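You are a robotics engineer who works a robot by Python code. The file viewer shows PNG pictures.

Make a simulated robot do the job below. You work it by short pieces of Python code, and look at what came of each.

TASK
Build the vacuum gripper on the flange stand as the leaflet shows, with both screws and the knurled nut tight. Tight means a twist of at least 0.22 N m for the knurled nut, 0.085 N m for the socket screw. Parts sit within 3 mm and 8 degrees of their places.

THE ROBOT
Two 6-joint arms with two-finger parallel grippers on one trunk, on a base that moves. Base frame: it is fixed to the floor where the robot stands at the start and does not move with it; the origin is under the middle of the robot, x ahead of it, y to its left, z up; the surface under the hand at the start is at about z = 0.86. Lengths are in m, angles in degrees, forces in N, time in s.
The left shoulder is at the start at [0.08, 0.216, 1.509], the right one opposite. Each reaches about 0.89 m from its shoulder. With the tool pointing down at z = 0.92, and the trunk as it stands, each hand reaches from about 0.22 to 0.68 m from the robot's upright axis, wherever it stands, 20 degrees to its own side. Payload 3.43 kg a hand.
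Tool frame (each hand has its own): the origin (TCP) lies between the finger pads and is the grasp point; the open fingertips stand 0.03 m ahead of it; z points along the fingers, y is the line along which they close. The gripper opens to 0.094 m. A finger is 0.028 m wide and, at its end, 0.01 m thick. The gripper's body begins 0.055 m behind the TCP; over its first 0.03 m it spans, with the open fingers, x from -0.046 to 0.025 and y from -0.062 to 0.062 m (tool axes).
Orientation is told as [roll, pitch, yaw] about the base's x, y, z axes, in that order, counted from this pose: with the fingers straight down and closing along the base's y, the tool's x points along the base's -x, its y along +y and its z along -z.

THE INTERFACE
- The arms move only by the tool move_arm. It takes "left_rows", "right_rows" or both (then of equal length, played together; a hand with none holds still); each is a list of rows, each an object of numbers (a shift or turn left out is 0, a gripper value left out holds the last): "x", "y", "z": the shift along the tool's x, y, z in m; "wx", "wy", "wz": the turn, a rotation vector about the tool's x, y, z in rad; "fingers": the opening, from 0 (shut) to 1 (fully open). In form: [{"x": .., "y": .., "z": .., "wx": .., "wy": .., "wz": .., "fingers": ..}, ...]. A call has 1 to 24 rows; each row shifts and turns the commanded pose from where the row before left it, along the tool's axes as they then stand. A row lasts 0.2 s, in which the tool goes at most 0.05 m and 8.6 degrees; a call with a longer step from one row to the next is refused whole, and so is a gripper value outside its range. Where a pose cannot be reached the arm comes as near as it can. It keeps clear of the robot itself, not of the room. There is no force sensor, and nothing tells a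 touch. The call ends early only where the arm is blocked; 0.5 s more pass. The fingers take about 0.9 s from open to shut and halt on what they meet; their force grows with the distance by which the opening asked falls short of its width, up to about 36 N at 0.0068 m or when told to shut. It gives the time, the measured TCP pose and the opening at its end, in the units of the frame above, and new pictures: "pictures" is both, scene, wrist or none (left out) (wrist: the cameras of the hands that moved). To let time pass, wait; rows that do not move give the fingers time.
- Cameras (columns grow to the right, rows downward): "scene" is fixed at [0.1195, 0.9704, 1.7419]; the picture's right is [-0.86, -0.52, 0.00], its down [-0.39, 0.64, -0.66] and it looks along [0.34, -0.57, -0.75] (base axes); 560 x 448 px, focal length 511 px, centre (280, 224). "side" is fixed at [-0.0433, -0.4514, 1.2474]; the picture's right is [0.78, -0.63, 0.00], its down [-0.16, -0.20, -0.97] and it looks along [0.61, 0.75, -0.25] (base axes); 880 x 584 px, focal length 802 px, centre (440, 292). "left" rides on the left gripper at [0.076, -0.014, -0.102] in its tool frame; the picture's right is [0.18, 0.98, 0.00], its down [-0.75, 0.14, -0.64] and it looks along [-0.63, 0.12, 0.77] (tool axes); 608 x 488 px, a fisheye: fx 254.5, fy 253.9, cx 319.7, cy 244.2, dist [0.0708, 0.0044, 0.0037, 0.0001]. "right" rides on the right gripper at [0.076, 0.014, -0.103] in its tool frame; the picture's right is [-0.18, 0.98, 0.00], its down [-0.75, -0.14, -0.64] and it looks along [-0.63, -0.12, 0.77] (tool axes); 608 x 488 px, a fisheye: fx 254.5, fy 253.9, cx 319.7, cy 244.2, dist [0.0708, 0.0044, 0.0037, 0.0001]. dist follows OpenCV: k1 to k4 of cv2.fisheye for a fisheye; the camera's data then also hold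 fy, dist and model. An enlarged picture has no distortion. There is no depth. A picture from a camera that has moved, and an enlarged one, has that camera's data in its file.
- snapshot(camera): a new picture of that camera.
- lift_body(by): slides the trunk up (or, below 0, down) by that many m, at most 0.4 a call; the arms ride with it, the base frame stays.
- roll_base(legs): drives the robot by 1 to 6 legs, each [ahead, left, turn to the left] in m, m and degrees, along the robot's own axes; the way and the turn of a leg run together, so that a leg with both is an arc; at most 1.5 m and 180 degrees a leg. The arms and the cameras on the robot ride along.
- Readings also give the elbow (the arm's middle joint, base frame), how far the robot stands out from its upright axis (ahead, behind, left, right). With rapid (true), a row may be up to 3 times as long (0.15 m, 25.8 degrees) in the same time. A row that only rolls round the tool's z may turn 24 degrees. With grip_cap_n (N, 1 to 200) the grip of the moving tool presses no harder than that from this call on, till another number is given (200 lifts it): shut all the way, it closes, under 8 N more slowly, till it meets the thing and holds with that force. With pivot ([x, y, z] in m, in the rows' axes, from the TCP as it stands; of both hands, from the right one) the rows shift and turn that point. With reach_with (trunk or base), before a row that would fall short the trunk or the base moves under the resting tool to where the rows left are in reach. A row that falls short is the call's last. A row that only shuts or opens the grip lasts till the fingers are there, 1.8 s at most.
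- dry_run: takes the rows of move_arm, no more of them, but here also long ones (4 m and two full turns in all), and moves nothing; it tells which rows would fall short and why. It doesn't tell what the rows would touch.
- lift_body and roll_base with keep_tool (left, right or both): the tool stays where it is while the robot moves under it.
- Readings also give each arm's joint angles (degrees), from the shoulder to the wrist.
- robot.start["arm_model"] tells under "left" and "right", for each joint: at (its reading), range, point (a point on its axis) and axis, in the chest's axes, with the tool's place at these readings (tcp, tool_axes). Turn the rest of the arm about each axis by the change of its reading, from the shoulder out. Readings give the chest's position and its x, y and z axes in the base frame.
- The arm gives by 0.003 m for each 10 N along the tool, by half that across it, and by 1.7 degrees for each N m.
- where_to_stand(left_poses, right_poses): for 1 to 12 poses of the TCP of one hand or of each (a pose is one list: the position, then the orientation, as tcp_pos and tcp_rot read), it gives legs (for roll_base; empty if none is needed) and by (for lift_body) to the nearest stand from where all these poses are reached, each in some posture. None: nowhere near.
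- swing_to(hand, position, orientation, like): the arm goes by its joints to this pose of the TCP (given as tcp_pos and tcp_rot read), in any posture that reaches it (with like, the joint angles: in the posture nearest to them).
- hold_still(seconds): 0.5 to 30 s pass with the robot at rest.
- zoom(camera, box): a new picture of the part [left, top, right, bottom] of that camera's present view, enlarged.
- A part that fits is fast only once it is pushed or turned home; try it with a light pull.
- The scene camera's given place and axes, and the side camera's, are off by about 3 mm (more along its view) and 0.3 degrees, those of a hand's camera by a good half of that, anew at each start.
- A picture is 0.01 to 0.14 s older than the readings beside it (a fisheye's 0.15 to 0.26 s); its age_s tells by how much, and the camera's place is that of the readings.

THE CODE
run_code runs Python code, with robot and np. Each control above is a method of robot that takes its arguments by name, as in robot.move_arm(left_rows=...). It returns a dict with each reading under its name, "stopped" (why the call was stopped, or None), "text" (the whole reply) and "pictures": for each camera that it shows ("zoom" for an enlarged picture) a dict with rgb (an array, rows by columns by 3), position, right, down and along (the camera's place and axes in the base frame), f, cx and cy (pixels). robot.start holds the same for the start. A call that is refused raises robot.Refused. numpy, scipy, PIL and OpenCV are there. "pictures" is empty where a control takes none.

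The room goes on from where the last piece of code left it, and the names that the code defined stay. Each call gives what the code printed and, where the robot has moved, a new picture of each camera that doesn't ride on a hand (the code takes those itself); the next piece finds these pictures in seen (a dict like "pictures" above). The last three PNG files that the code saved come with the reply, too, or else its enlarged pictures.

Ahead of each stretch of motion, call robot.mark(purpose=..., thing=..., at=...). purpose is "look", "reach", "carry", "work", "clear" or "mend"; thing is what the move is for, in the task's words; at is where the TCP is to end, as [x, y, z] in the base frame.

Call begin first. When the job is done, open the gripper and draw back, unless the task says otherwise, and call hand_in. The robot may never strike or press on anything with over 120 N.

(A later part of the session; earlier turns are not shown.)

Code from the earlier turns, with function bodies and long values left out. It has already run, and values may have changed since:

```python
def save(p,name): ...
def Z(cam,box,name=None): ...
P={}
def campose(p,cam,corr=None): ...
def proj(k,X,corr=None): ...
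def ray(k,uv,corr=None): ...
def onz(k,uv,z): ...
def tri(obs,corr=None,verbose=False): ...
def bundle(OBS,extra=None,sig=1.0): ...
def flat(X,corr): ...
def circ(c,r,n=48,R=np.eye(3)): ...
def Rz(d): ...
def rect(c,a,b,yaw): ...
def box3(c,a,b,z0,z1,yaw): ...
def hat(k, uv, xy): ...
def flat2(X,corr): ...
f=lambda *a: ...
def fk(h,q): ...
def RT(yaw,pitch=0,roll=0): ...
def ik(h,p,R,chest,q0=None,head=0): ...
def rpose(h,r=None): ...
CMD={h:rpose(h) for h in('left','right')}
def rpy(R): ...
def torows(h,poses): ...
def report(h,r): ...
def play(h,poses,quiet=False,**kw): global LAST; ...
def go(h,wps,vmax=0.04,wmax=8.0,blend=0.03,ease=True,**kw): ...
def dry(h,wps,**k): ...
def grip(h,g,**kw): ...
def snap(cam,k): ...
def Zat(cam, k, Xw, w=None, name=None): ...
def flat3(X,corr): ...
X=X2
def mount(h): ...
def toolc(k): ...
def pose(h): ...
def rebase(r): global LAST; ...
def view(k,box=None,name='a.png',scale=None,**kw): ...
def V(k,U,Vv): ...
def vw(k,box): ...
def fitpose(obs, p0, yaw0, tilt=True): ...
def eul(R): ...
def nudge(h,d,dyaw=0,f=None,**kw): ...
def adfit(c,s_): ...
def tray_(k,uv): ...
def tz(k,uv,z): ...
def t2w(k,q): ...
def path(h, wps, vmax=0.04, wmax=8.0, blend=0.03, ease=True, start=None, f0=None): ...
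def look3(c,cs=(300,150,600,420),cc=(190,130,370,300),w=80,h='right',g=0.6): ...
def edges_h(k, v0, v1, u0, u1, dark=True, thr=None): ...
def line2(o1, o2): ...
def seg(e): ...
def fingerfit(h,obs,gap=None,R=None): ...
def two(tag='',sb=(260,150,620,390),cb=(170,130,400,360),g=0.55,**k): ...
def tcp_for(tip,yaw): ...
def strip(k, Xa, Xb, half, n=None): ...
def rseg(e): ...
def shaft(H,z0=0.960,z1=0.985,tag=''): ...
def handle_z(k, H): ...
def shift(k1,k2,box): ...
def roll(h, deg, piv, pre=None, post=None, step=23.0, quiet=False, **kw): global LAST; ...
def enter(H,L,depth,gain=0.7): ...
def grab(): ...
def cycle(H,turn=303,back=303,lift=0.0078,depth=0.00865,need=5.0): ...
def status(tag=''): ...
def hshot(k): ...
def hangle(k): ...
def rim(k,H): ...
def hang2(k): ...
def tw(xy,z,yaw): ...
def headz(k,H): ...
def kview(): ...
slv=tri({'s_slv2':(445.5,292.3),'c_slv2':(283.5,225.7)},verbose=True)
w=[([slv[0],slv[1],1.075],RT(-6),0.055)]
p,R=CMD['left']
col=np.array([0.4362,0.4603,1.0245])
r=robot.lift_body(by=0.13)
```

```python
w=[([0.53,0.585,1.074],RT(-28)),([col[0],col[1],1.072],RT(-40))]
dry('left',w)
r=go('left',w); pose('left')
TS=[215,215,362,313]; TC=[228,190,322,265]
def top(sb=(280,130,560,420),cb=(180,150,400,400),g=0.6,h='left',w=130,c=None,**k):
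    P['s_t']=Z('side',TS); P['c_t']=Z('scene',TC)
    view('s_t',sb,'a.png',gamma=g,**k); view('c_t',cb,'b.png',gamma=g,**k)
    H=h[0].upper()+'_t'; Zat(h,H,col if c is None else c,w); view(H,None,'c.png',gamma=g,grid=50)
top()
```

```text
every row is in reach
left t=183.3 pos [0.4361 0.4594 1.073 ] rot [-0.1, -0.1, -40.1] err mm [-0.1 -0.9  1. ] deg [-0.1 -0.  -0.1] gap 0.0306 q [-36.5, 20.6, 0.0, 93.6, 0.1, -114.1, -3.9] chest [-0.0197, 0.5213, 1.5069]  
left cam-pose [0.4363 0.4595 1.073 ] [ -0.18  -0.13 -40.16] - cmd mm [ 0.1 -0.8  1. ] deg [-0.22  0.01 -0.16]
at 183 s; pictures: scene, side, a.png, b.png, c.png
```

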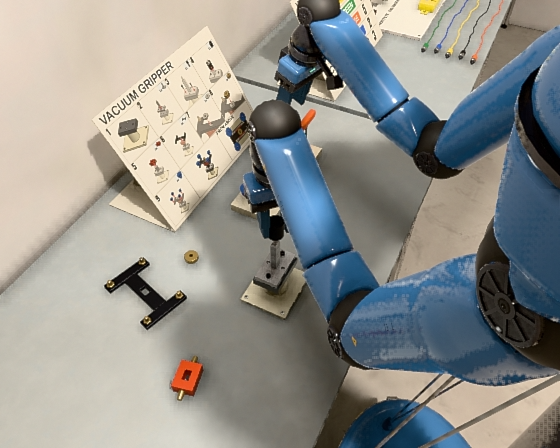

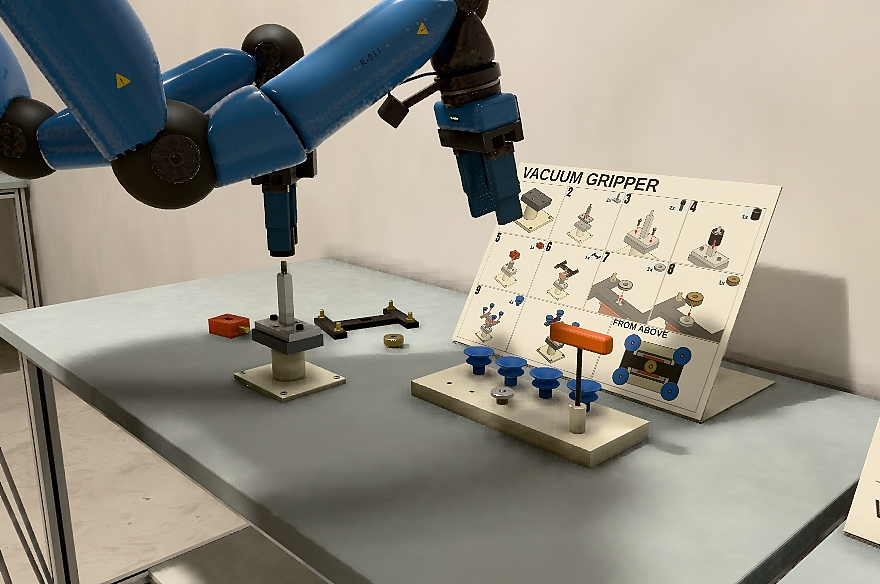

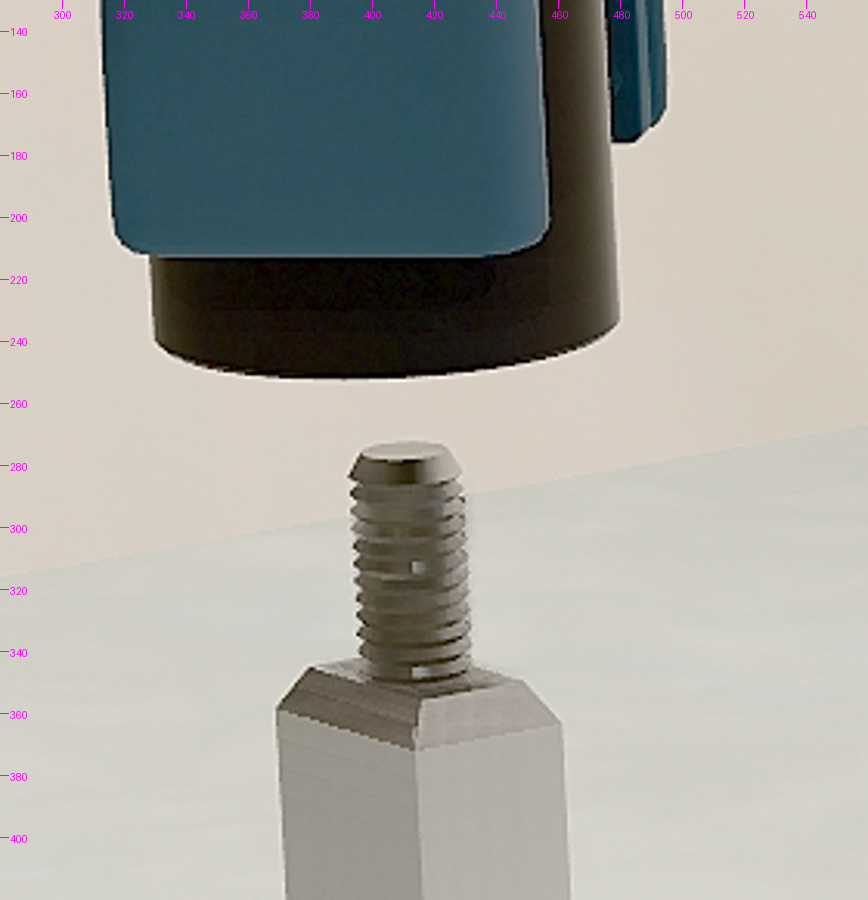

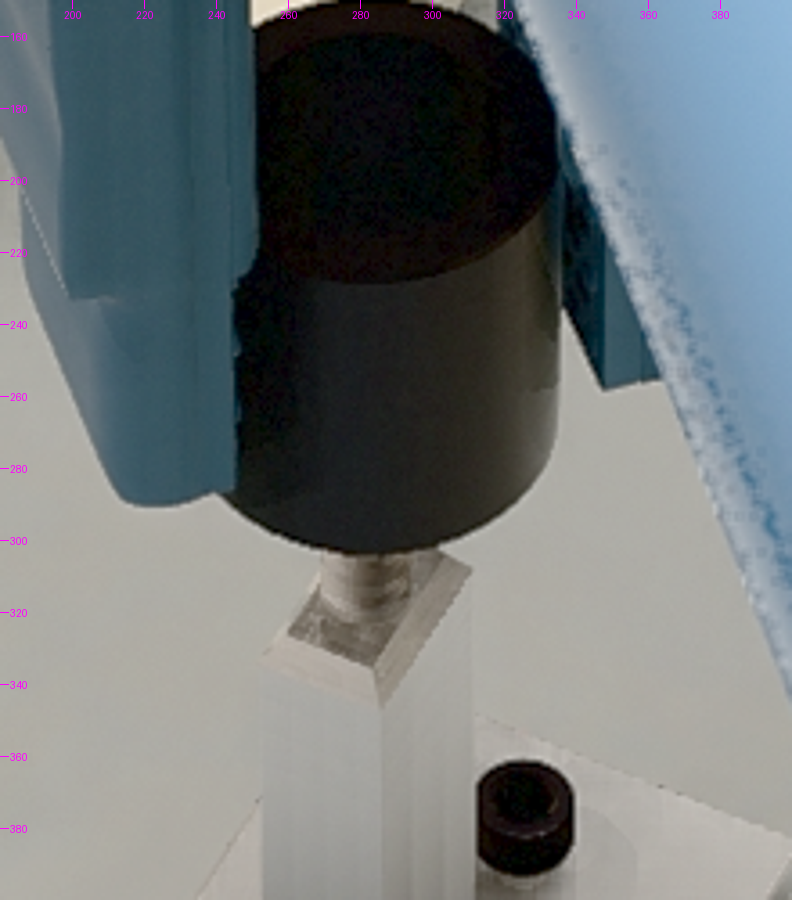

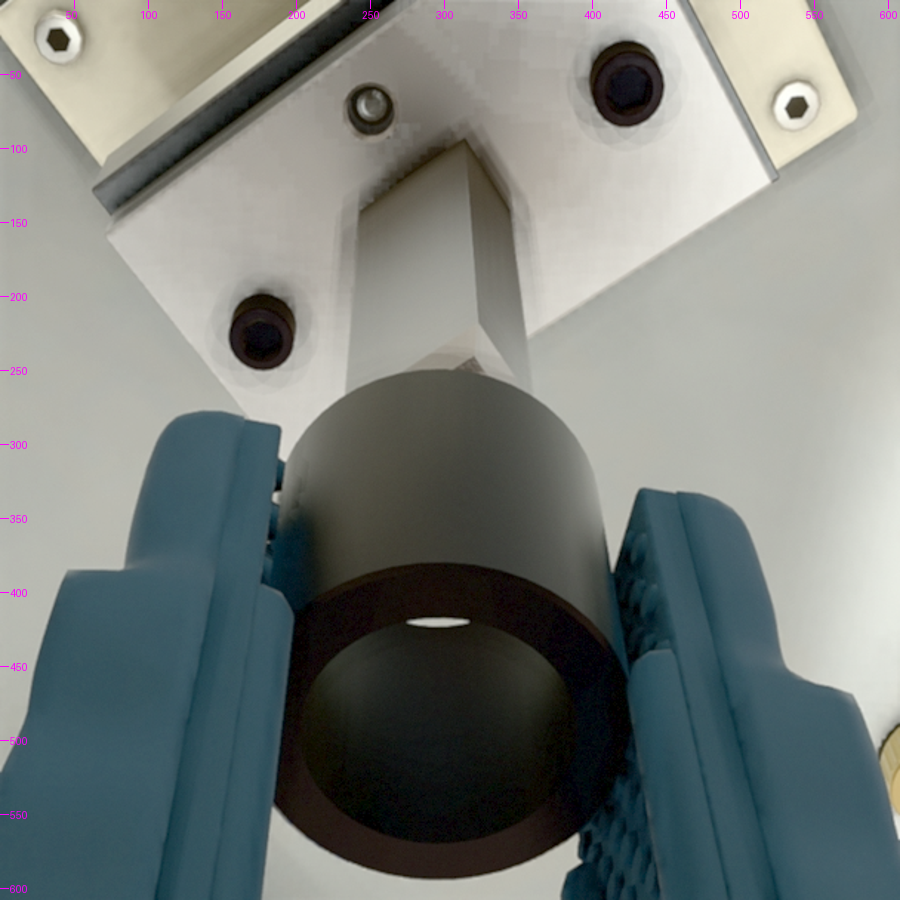

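```python
sb_=tri({'s_t':(404.5,236),'c_t':(282.8,265)},verbose=True)
ct=tri({'s_t':V('s_t',414,750),'c_t':V('c_t',473,570)},verbose=True)
stud=tri({'s_t':(410.3,275.3),'c_t':(281.6,287)},verbose=True); print((sb_-col)*1000,(stud-col)*1000)
```

```text
[0.4357 0.4604 1.0333] {'s_t': [0.1, -0.1], 'c_t': [0.1, 0.1]}
[0.4311 0.4509 1.0056] {'s_t': [-0.1, 0.0], 'c_t': [-0.1, -0.1]}
[0.4364 0.4609 1.0241] {'s_t': [-1.6, 1.2], 'c_t': [-1.5, -2.5]}
[-0.5183  0.0693  8.7774] [ 0.2321  0.6094 -0.3931]
at 183 s; pictures: none, as the robot has not moved
```

```python
p,R=CMD['left']
r=go('left',[(p+[0.0006,0,-0.008],None),(p+[0.0006,0,-0.040],None)],vmax=0.007,blend=0.002)
assert r['left_tcp_pos'][2]-CMD['left'][0][2]<0.004
r=nudge('left',[0,0,-0.0545],vmax=0.012)
two(sb=(260,60,620,340),cb=(170,130,400,360),g=.6)
```

```text
left t=185.1 pos [0.4379 0.4603 1.0343] rot [-0.1, -0.3, -40.1] err mm [1.1 0.  2.3] deg [-0.3 -0.2 -0.1] gap 0.0306 q [-36.3, 19.0, 0.0, 88.8, 0.2, -107.4, -4.1] chest [-0.0196, 0.5184, 1.509]  
left t=186.5 pos [0.4376 0.4604 0.9807] rot [-0.1, -0.3, -40.1] err mm [0.8 0.1 3.2] deg [-0.3 -0.2 -0.1] gap 0.0306 q [-36.2, 18.0, 0.0, 80.5, 0.2, -98.2, -4.1] chest [-0.0199, 0.5186, 1.509]
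at 187 s; pictures: scene, side, a.png, b.png
```

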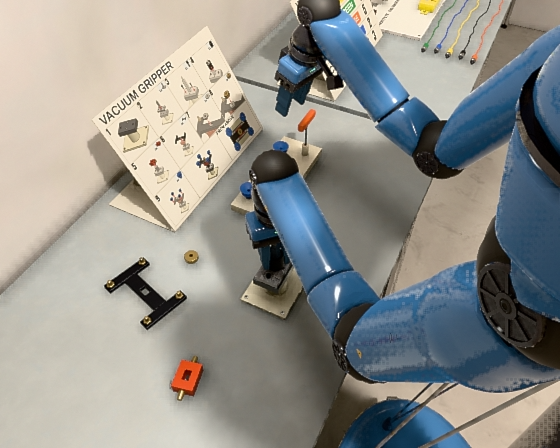

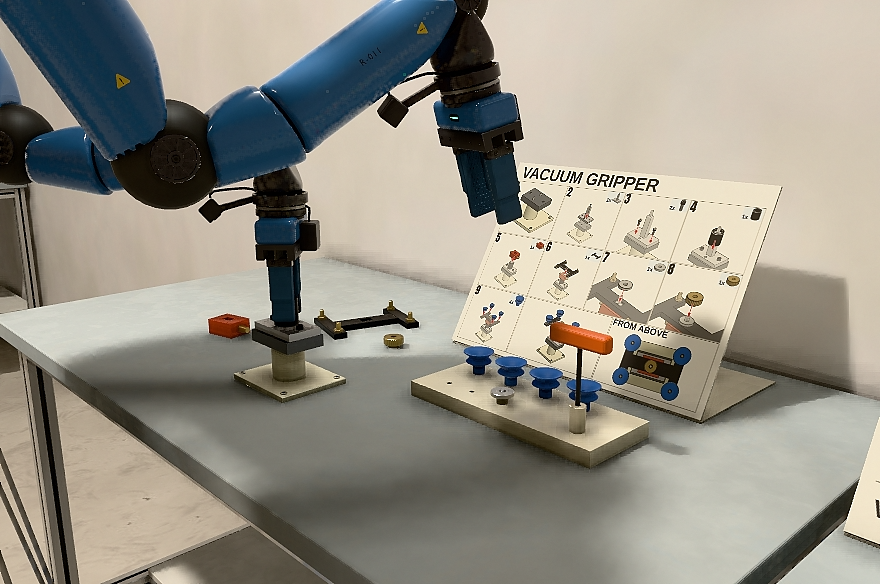

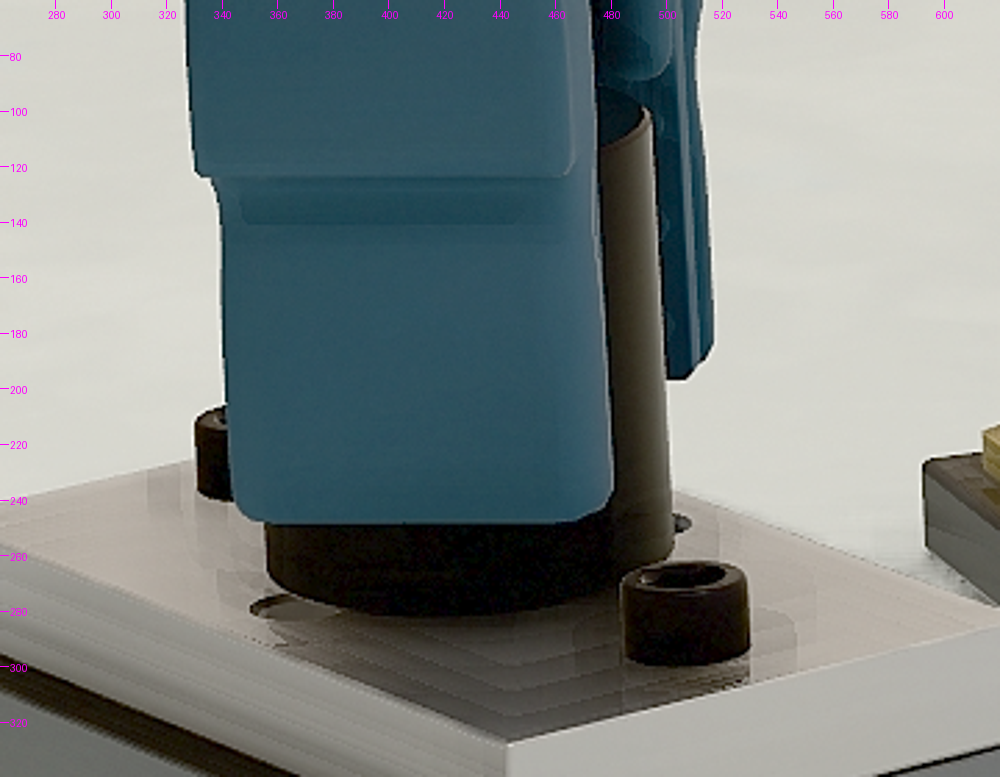

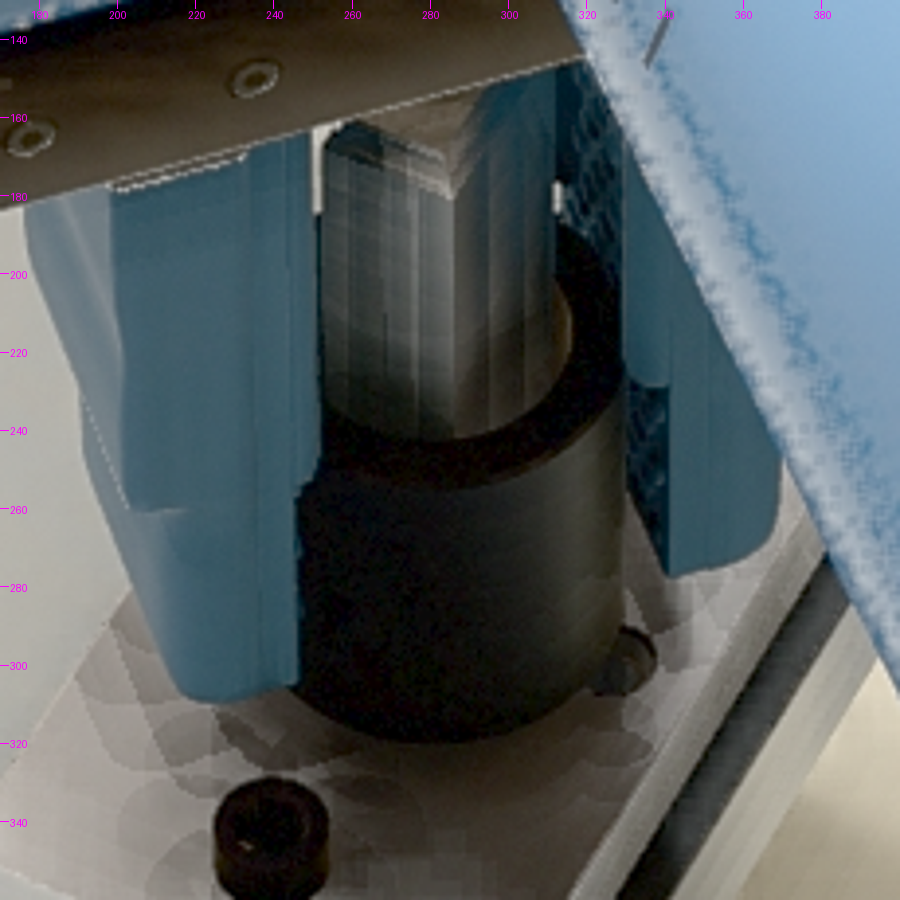

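```python
rd=np.mean([X['rd%d'%i] for i in(1,2,3,4)],0); v=X['rd1']+X['rd4']-X['rd2']-X['rd3']; rd_yaw=np.degrees(np.arctan2(v[1],v[0])); print(rd,rd_yaw)
P['c_red2']=Z('scene',[140,340,234,415]); print(shift('c_red','c_red2',(180,100,380,340)))
r=nudge('left',[0,0,-0.001],ease=False,quiet=True)
robot.mark(purpose='clear',thing='black sleeve',at=[0.395,0.51,1.0])
r=grip('left',0.06)
robot.mark(purpose='reach',thing='red block',at=[float(rd[0]),float(rd[1]),0.894])
r=go('left',[([0.395,0.50,0.998],RT(-41)),([rd[0]-.005,rd[1]-.02,0.965],RT(rd_yaw-180)),([rd[0],rd[1],0.93],None)],blend=0.025)
pose('left')
Zat('left','L_s',rd,170); view('L_s',None,'a.png',gamma=.8,grid=50)
two(g=.6,sb=(260,0,620,340)); 
view('L_s',None,'c.png',gamma=.8,grid=50)
```

```text
[0.4673 0.7142 0.8831] 107.51766248223049
(np.float32(0.1429596), np.float32(-0.035835266), 0.898064374923706)
left t=188.1 pos [0.4372 0.4602 0.9793] rot [0.0, 0.3, -40.1] err mm [ 0.4 -0.1  2.8] deg [ 0.2  0.2 -0.1] gap 0.0598 q [-36.3, 18.3, 0.0, 79.8, -0.1, -98.3, -4.1] chest [-0.0199, 0.5188, 1.509]  
left t=190.3 pos [0.4674 0.7151 0.9307] rot [0.1, 0.0, -72.7] err mm [0.1 0.9 0.7] deg [ 0.  -0.1 -0.2] gap 0.0598 q [-3.3, 8.3, 0.0, 84.8, 0.0, -93.1, -69.6] chest [-0.0204, 0.5203, 1.5074]  
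left cam-pose [0.4671 0.7144 0.9308] [ -0.     0.02 -72.72] - cmd mm [-0.2  0.2  0.8] deg [ 0.02  0.01 -0.24]
at 190 s; pictures: scene, side, a.png, b.png, c.png
```

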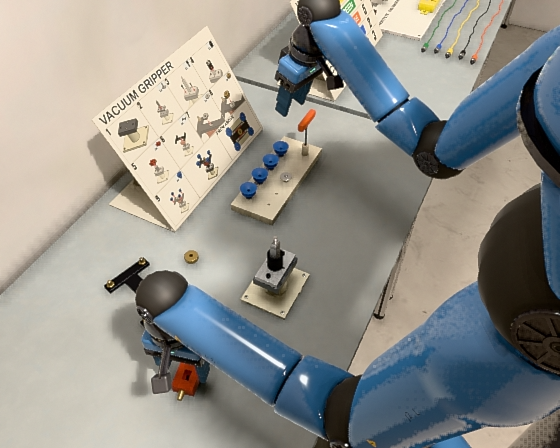

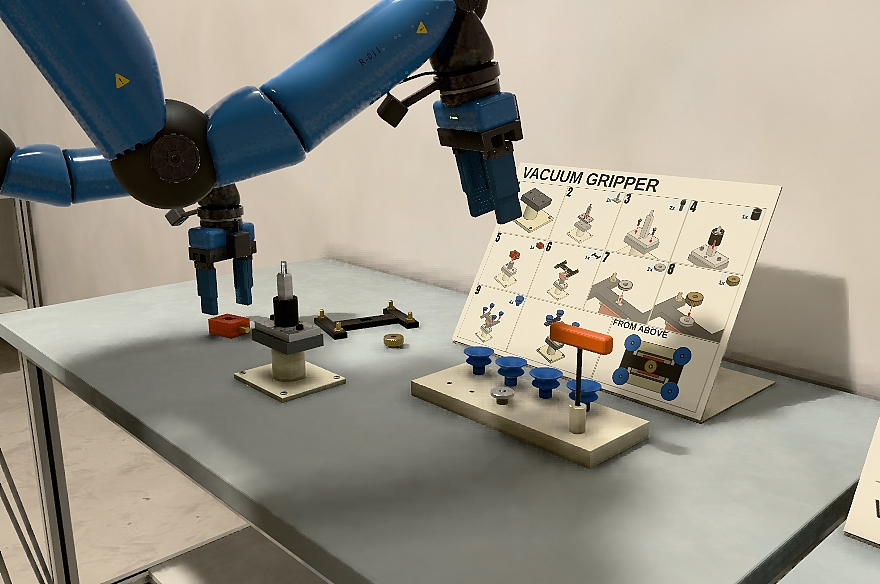

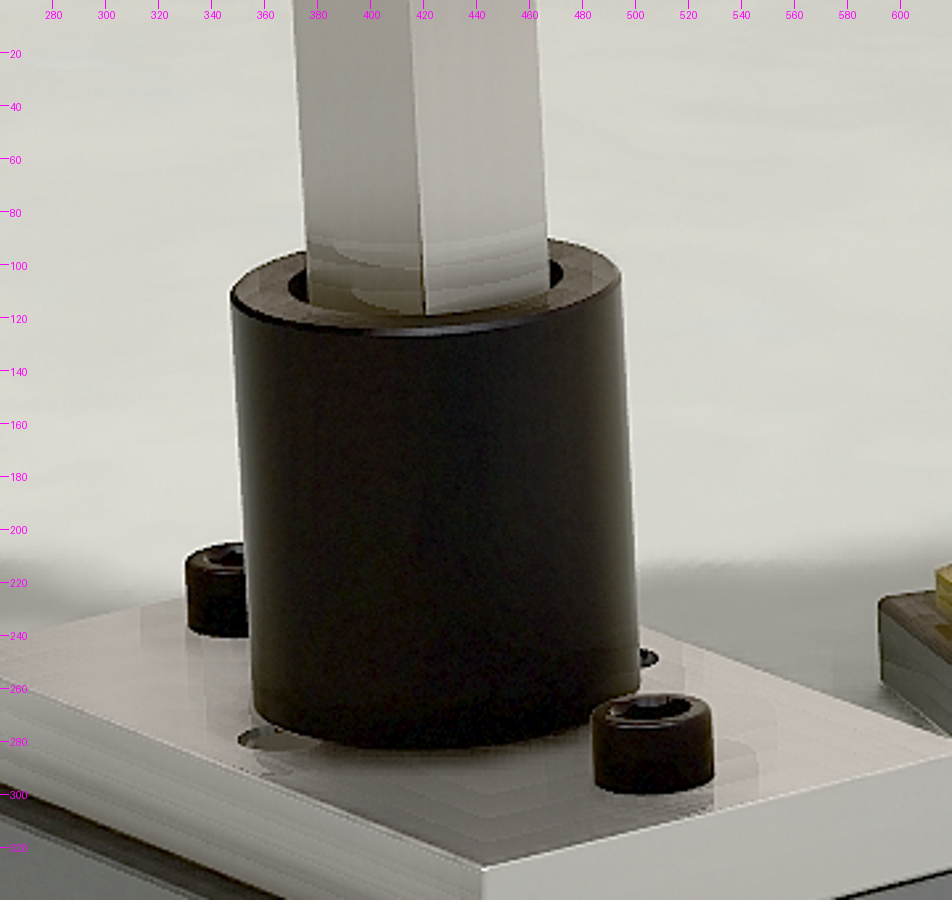

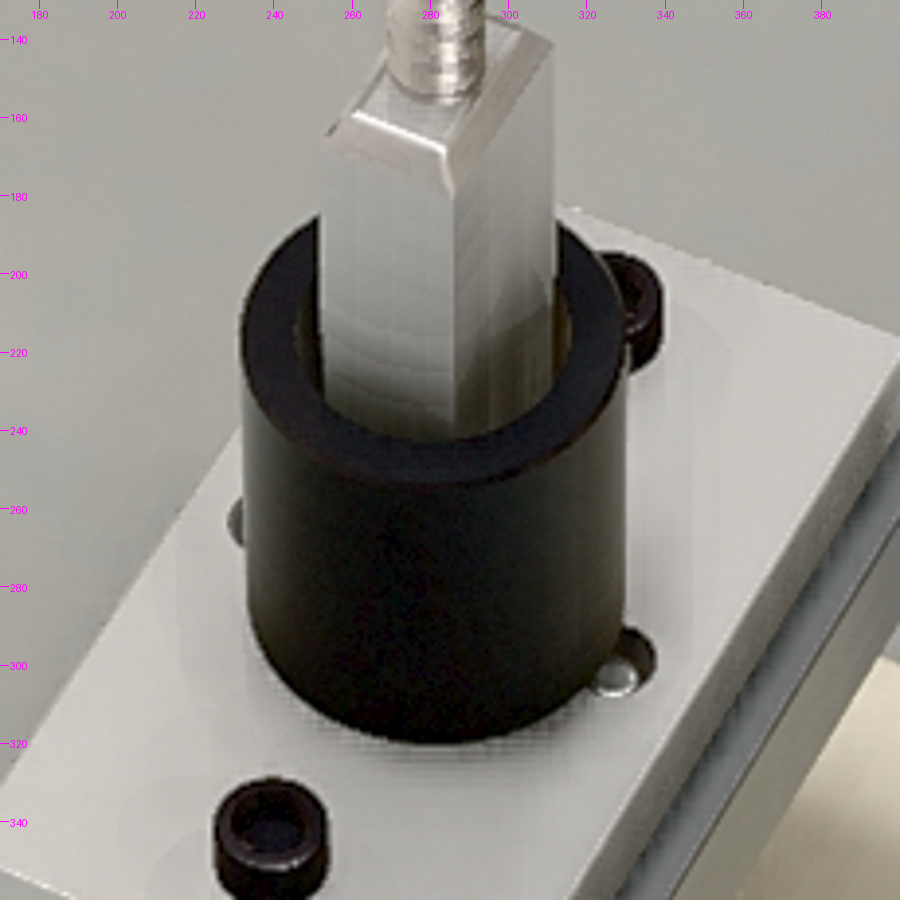

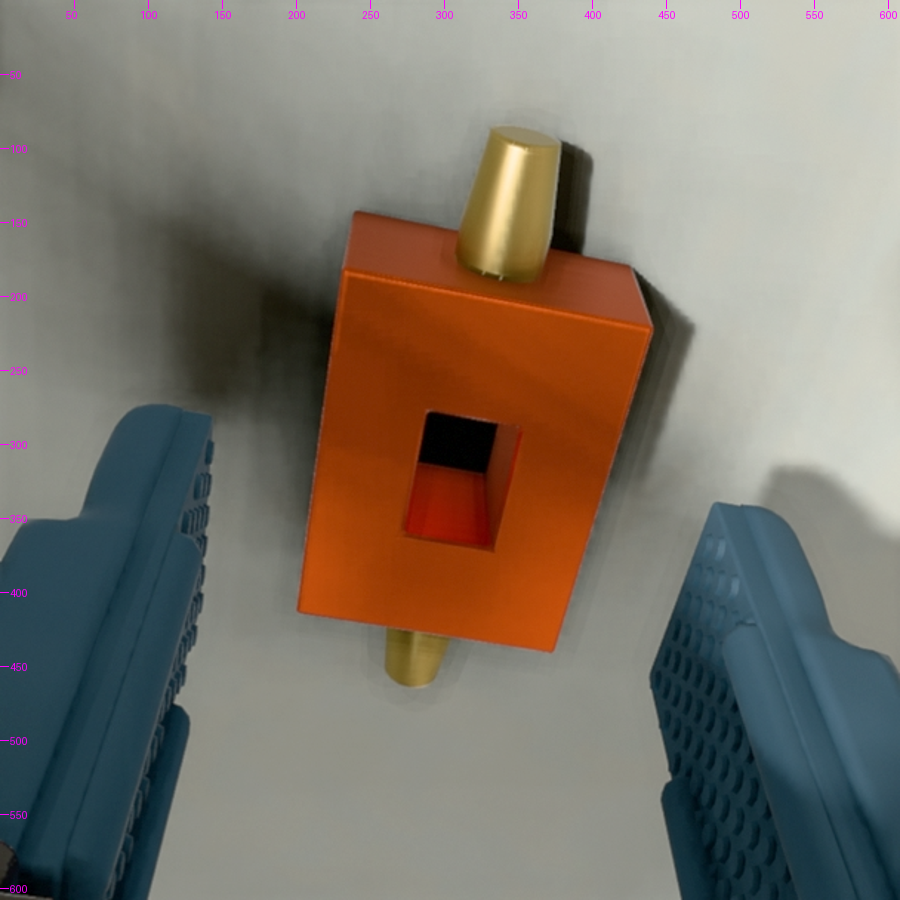

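```python
p,R=toolc('L_s'); cs=np.array([tz('L_s',uv,p[2]-rd[2]) for uv in [(231,182),(441,221),(374,440),(201,412)]]); print(cs,cs.mean(0))
hs=np.array([tz('L_s',uv,p[2]-rd[2]) for uv in [(287,276),(354,287),(334,372),(272,362)]]); print(hs)
q=cs.mean(0)-[-0.0006,-0.0005,0]; d=R@np.array([q[0],q[1],0]); print(d)
assert np.linalg.norm(d)<0.004
r=nudge('left',[d[0],d[1],-0.0365],0.2,f=0.05,vmax=0.015)
r=grip('left',0.0)
robot.mark(purpose='carry',thing='red block',at=[0.4364,0.4603,1.01])
p,R=CMD['left']
r=go('left',[(p+[0,0,0.03],None),([0.46,0.62,1.035],RT(-78)),([0.445,0.53,1.06],RT(-83)),([0.4364,0.4603,1.066],RT(-85.6))][:3],blend=0.03) if False else None
for q in ([0.46,0.62,1.035],[0.445,0.545,1.058],[0.44,0.52,1.062],[.4364,.4603,1.066]): print(ik('left',q,RT(-83),np.array([-0.02,0.52,1.508])))
```

```text
[[ 0.0261 -0.0188  0.0477]
 [ 0.0262  0.0206  0.0477]
 [-0.0247  0.0204  0.0477]
 [-0.0244 -0.0188  0.0477]] [0.0008 0.0009 0.0477]
[[ 0.0102 -0.0057  0.0477]
 [ 0.0104  0.0077  0.0477]
 [-0.0091  0.0078  0.0477]
 [-0.0091 -0.0055  0.0477]]
[0.0009 0.0017 0.    ]
left t=191.3 pos [0.4683 0.7167 0.8956] rot [-0.1, 0.0, -72.2] err mm [0.1 0.7 2.1] deg [-0.   0.1  0.1] gap 0.0495 q [-3.0, 9.2, 0.0, 77.4, 0.0, -86.7, -69.4] chest [-0.0201, 0.5205, 1.5083]  
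left t=192.5 pos [0.4683 0.7171 0.8954] rot [-0.2, 0.0, -72.2] err mm [0.1 1.1 1.9] deg [-0.1  0.2  0.1] gap 0.0395 q [-2.9, 9.4, 0.0, 77.2, 0.0, -86.7, -69.5] chest [-0.0204, 0.5205, 1.5083]  
(array([ -16.1,   11.2,    0. ,   99.9,    0. , -111.1,  -66.9]), 0.0)
(array([ -26.3,   14.2,    0. ,  100.1,    0. , -114.3,  -56.7]), 0.0)
(array([ -29.5,   15.5,    0. ,   99. ,    0. , -114.5,  -53.5]), 0.0)
(array([ -36.2,   20.2,    0. ,   92.9,    0. , -113. ,  -46.8]), 0.0)
at 193 s; pictures: scene, side
```

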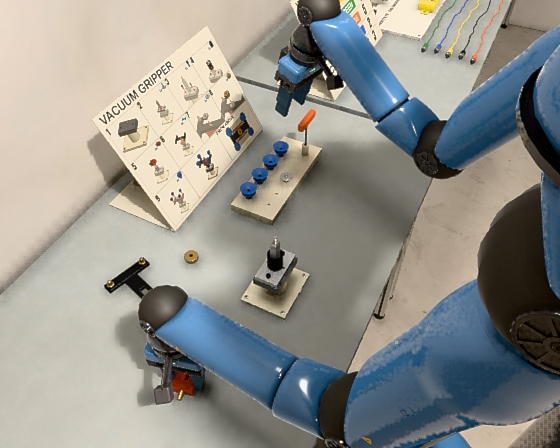

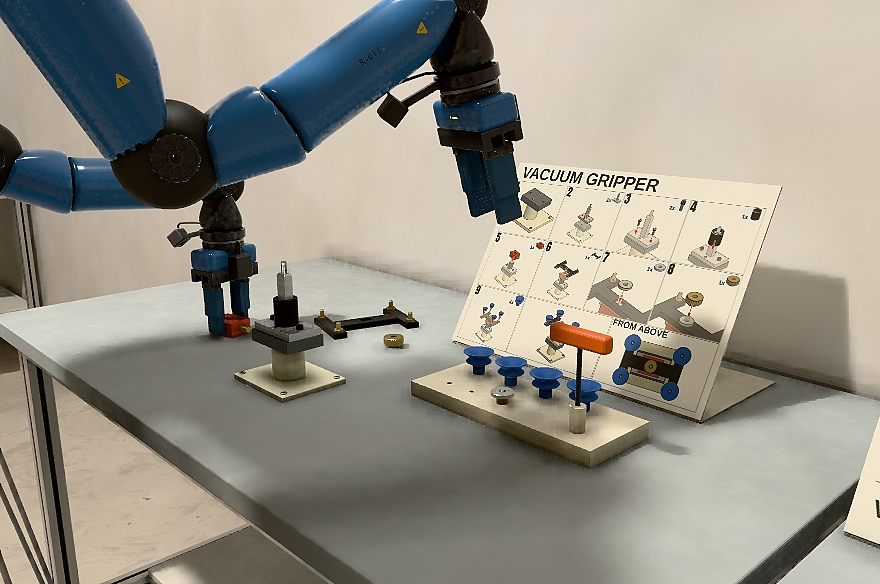

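```python
w=[(p+[0.003,-0.003,0.04],None),([0.50,0.56,1.067],RT(-82)),([0.4364,0.4603,1.066],RT(-85.6))]
dry('left',w)
r=go('left',w); pose('left')
top(sb=(200,100,640,420),cb=(140,130,440,400),w=170,g=.8)
```

```text
every row is in reach
left t=195.1 pos [0.4364 0.4614 1.0684] rot [0.0, 0.0, -85.8] err mm [0.  1.1 2.4] deg [ 0.   0.  -0.2] gap 0.0395 q [-36.3, 20.3, 0.0, 93.1, 0.1, -113.3, -49.6] chest [-0.0196, 0.5206, 1.5082]  
left cam-pose [0.4374 0.4615 1.0691] [  0.11  -0.12 -85.69] - cmd mm [1.  1.2 3.1] deg [-0.11 -0.12 -0.09]
at 195 s; pictures: scene, side, a.png, b.png, c.png
```

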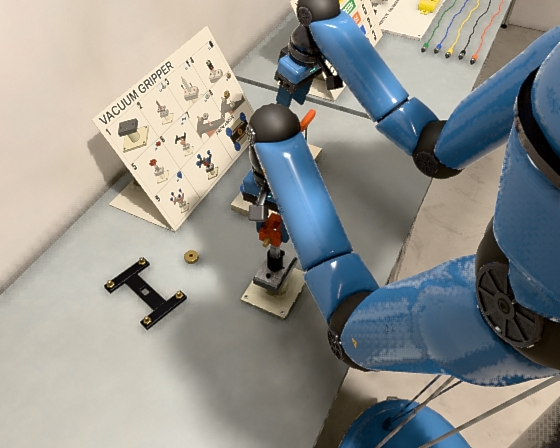

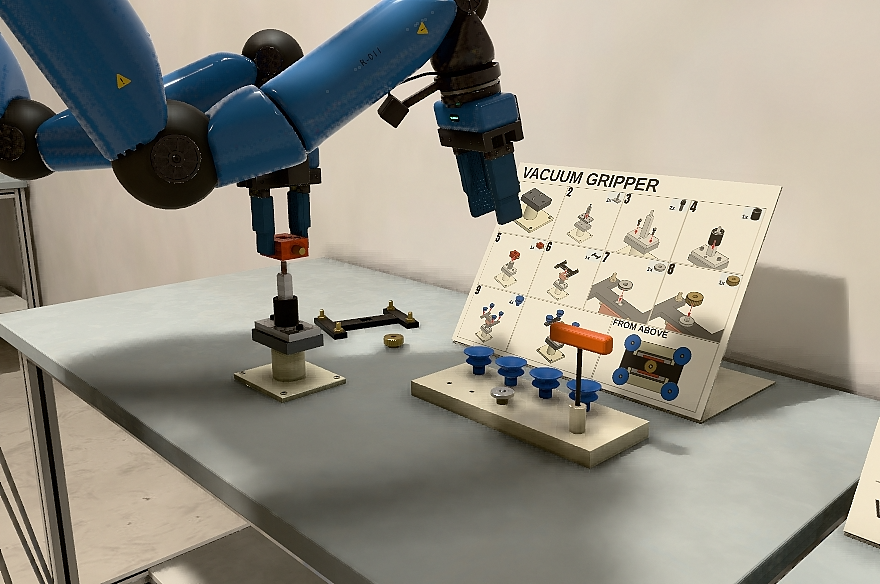

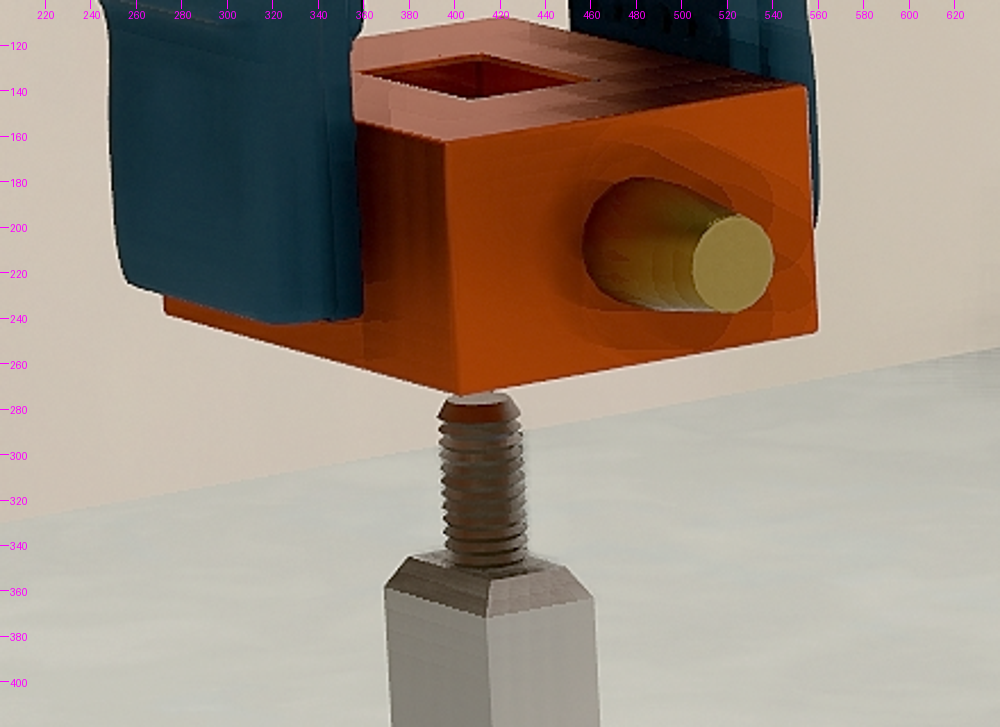

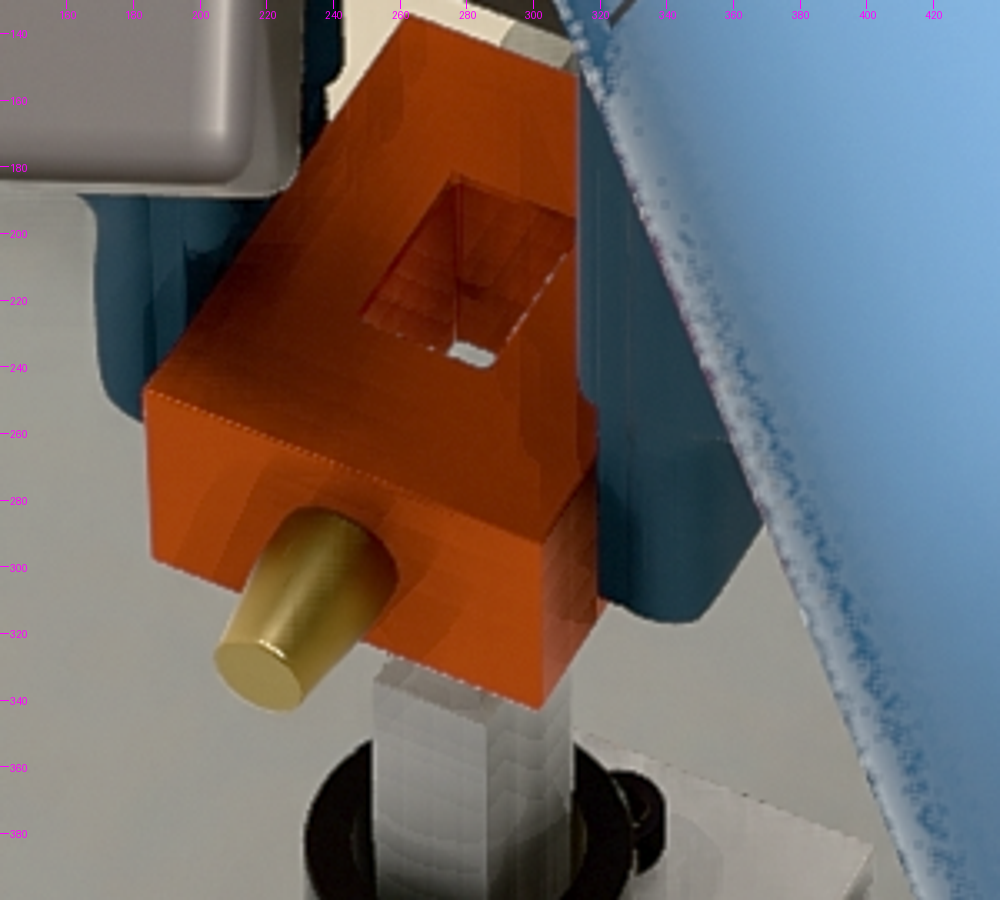

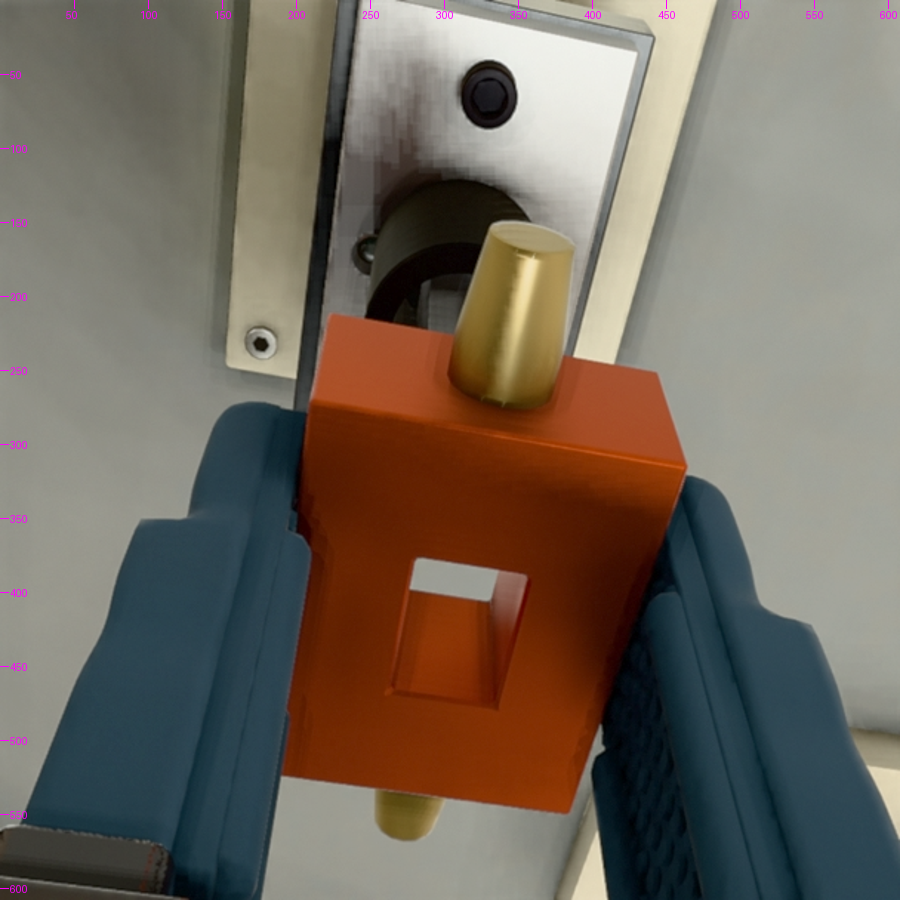

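```python
col=np.array([0.4364,0.4603,1.0245])
a,b,hh=0.0256,0.0197,0.0237
o=[('s_t',(-a,b,hh),V('s_t',446,142)),('s_t',(-a,b,0),V('s_t',460,396)),('s_t',(-a,-b,hh),V('s_t',806,86)),('s_t',(-a,-b,0),V('s_t',818,331)),('s_t',(a,b,0),V('s_t',164,312)),
('c_t',(a,-b,hh),V('c_t',144,388)),('c_t',(a,-b,0),V('c_t',152,557)),('c_t',(a,b,hh),V('c_t',542,543)),('c_t',(a,b,0),V('c_t',540,711)),('c_t',(-a,-b,hh),V('c_t',408,16))]
bp,bR,e=fitpose(o,col,94); print((bp-col)*1000,eul(bR),e)
```

```text
[ 0.827  -1.6428  7.5546] [-0.22 -0.06 94.64] [-0.   0.5  0.  -0.1 -0.6 -0.3 -0.7  0.4  0.2  0.3  0.5  0.3  0.1  0.3 -0.6 -0.6 -0.2 -0.6 -0.8 -1. ]
at 195 s; pictures: none, as the robot has not moved
```

```python
p,R=CMD['left']; d=np.array([-0.0008,0.0016,0]); R2=Rz(-0.2)@R
r=go('left',[(p+d+[0,0,-0.010],R2),(p+d+[0,0,-0.036],None)],vmax=0.006,blend=0.002)
assert r['left_tcp_pos'][2]-CMD['left'][0][2]<0.0045
r=nudge('left',[0,0,-0.022],vmax=0.008)
top(sb=(200,280,640,584),cb=(140,190,440,448),w=170,g=.8)
```

```text
left t=196.9 pos [0.436  0.4623 1.0308] rot [0.0, 0.0, -85.8] err mm [0.4 0.4 0.8] deg [0. 0. 0.] gap 0.0395 q [-36.2, 18.8, 0.0, 88.6, 0.0, -107.3, -49.7] chest [-0.0199, 0.5204, 1.5083]  
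left t=197.9 pos [0.4366 0.4628 1.0103] rot [0.1, 0.0, -85.8] err mm [1.  0.9 2.3] deg [ 0.  -0.1  0. ] gap 0.0395 q [-36.2, 18.3, 0.0, 85.7, 0.0, -103.9, -49.7] chest [-0.0205, 0.5206, 1.5084]
at 198 s; pictures: scene, side, a.png, b.png, c.png
```

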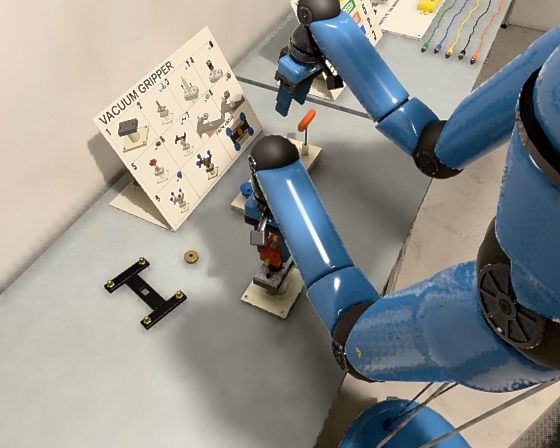

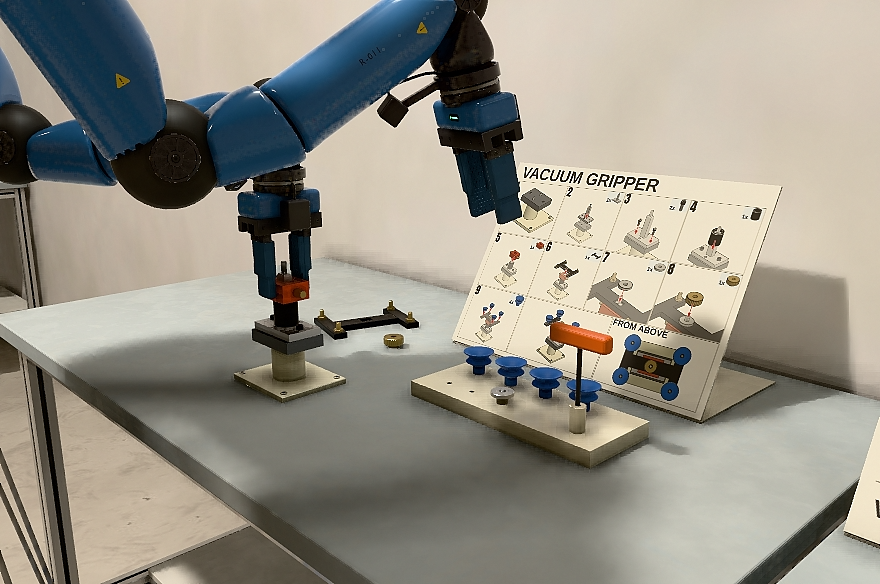

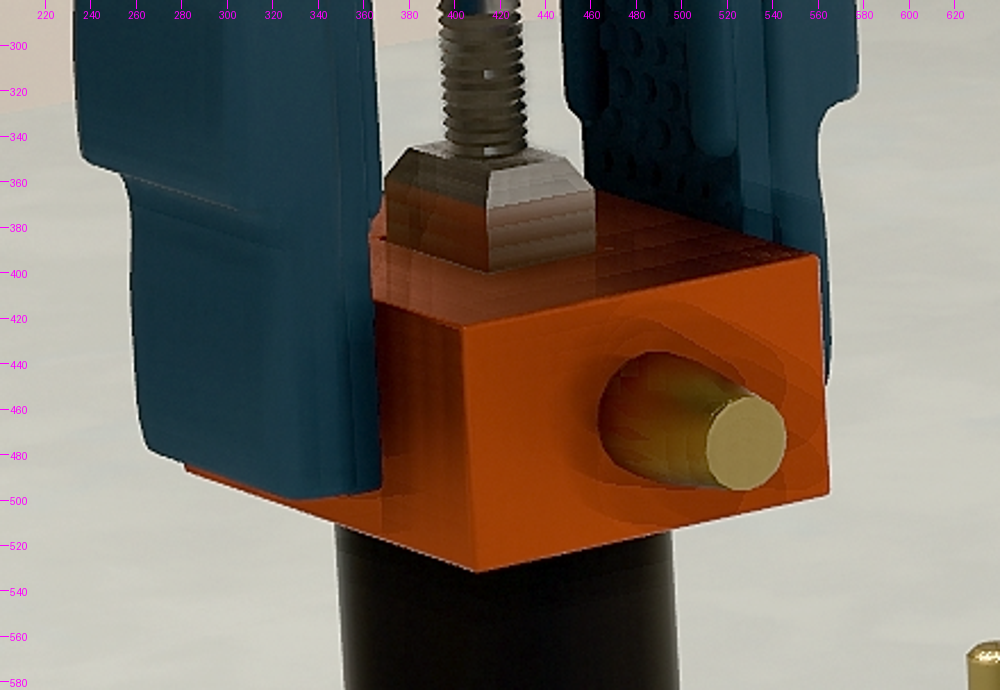

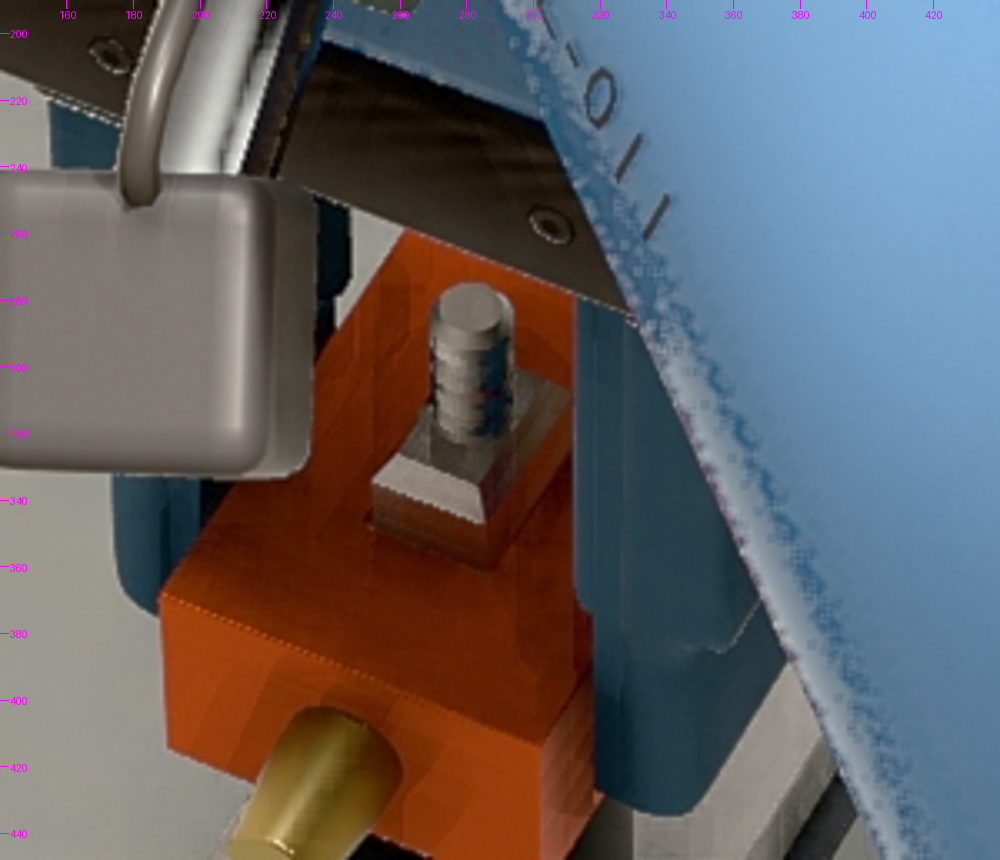

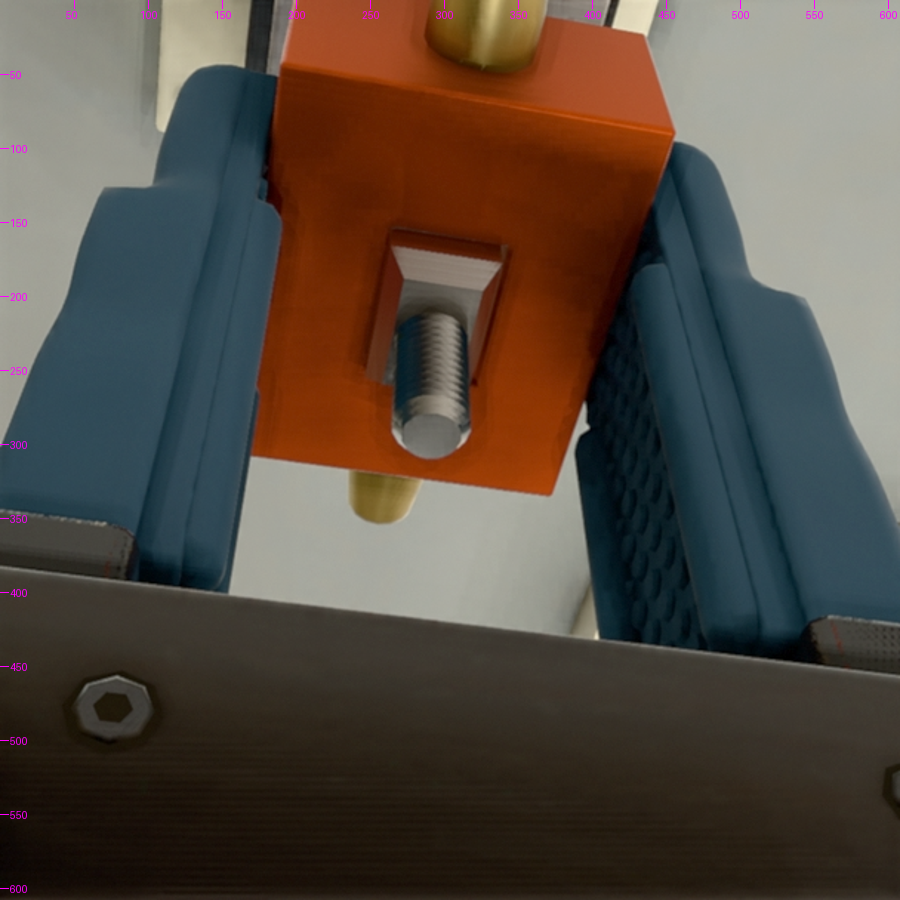

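```python
fr=np.mean([X['fr%d'%i] for i in(1,2,3,4)],0); v=X['fr3']+X['fr4']-X['fr1']-X['fr2']; fr_yaw=np.degrees(np.arctan2(v[1],v[0])); print(fr,fr_yaw)
P['c_frame2']=Z('scene',[98,245,208,333]); print(shift('c_frame','c_frame2',(20,50,470,440)))
robot.mark(purpose='clear',thing='red block',at=[0.437,0.50,1.055])
r=grip('left',0.056)
robot.mark(purpose='reach',thing='H-frame',at=[float(fr[0]),float(fr[1]),0.8915])
p,R=CMD['left']
w=[(p+[0,0.012,0.05],None),([0.455,0.51,1.064],RT(-78)),([fr[0],fr[1],1.055],RT(fr_yaw))]
dry('left',w,blend=0.015)
r=go('left',w,blend=0.015)
r=robot.lift_body(by=-0.13); rebase(r); report('left',r); pose('left')
Zat('left','L_s',[fr[0],fr[1],0.87],200); view('L_s',None,'a.png',gamma=.5,grid=50)
Zat('side','s_s',[fr[0],fr[1],0.88],147); view('s_s',(150,130,730,420),'b.png',gamma=.6)
```

```text
[0.6591 0.6091 0.8842] -12.115861732438294
(np.float32(0.02263832), np.float32(0.01764679), 0.9760769605636597)
left t=198.7 pos [0.4356 0.4627 1.0103] rot [0.1, 0.1, -85.8] err mm [0.  0.8 2.3] deg [ 0.1 -0.1 -0. ] gap 0.0558 q [-36.2, 18.3, 0.0, 85.5, 0.0, -103.7, -49.7] chest [-0.02, 0.5202, 1.5082]  
every row is in reach
left t=201.6 pos [0.6588 0.6118 1.0563] rot [0.2, 0.1, -12.0] err mm [-0.3  2.7  1.3] deg [0.2 0.1 0.1] gap 0.0558 q [-12.1, 48.4, 0.0, 42.3, -0.2, -90.7, -0.2] chest [-0.02, 0.5203, 1.5082]  
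left t=203.7 pos [0.6595 0.6125 0.9276] rot [0.2, 0.0, -12.1] err mm [ 0.8  3.1 -0.9] deg [ 0.2 -0.   0. ] gap 0.0558 q [-12.1, 48.6, 0.0, 41.4, -0.2, -90.1, -0.3] chest [-0.0204, 0.5207, 1.3817]  
left cam-pose [0.6605 0.6105 0.9285] [  0.24   0.12 -12.05] - cmd mm [1.7 1.1 0. ] deg [0.26 0.07 0.08]
at 204 s; pictures: scene, side, a.png, b.png
```

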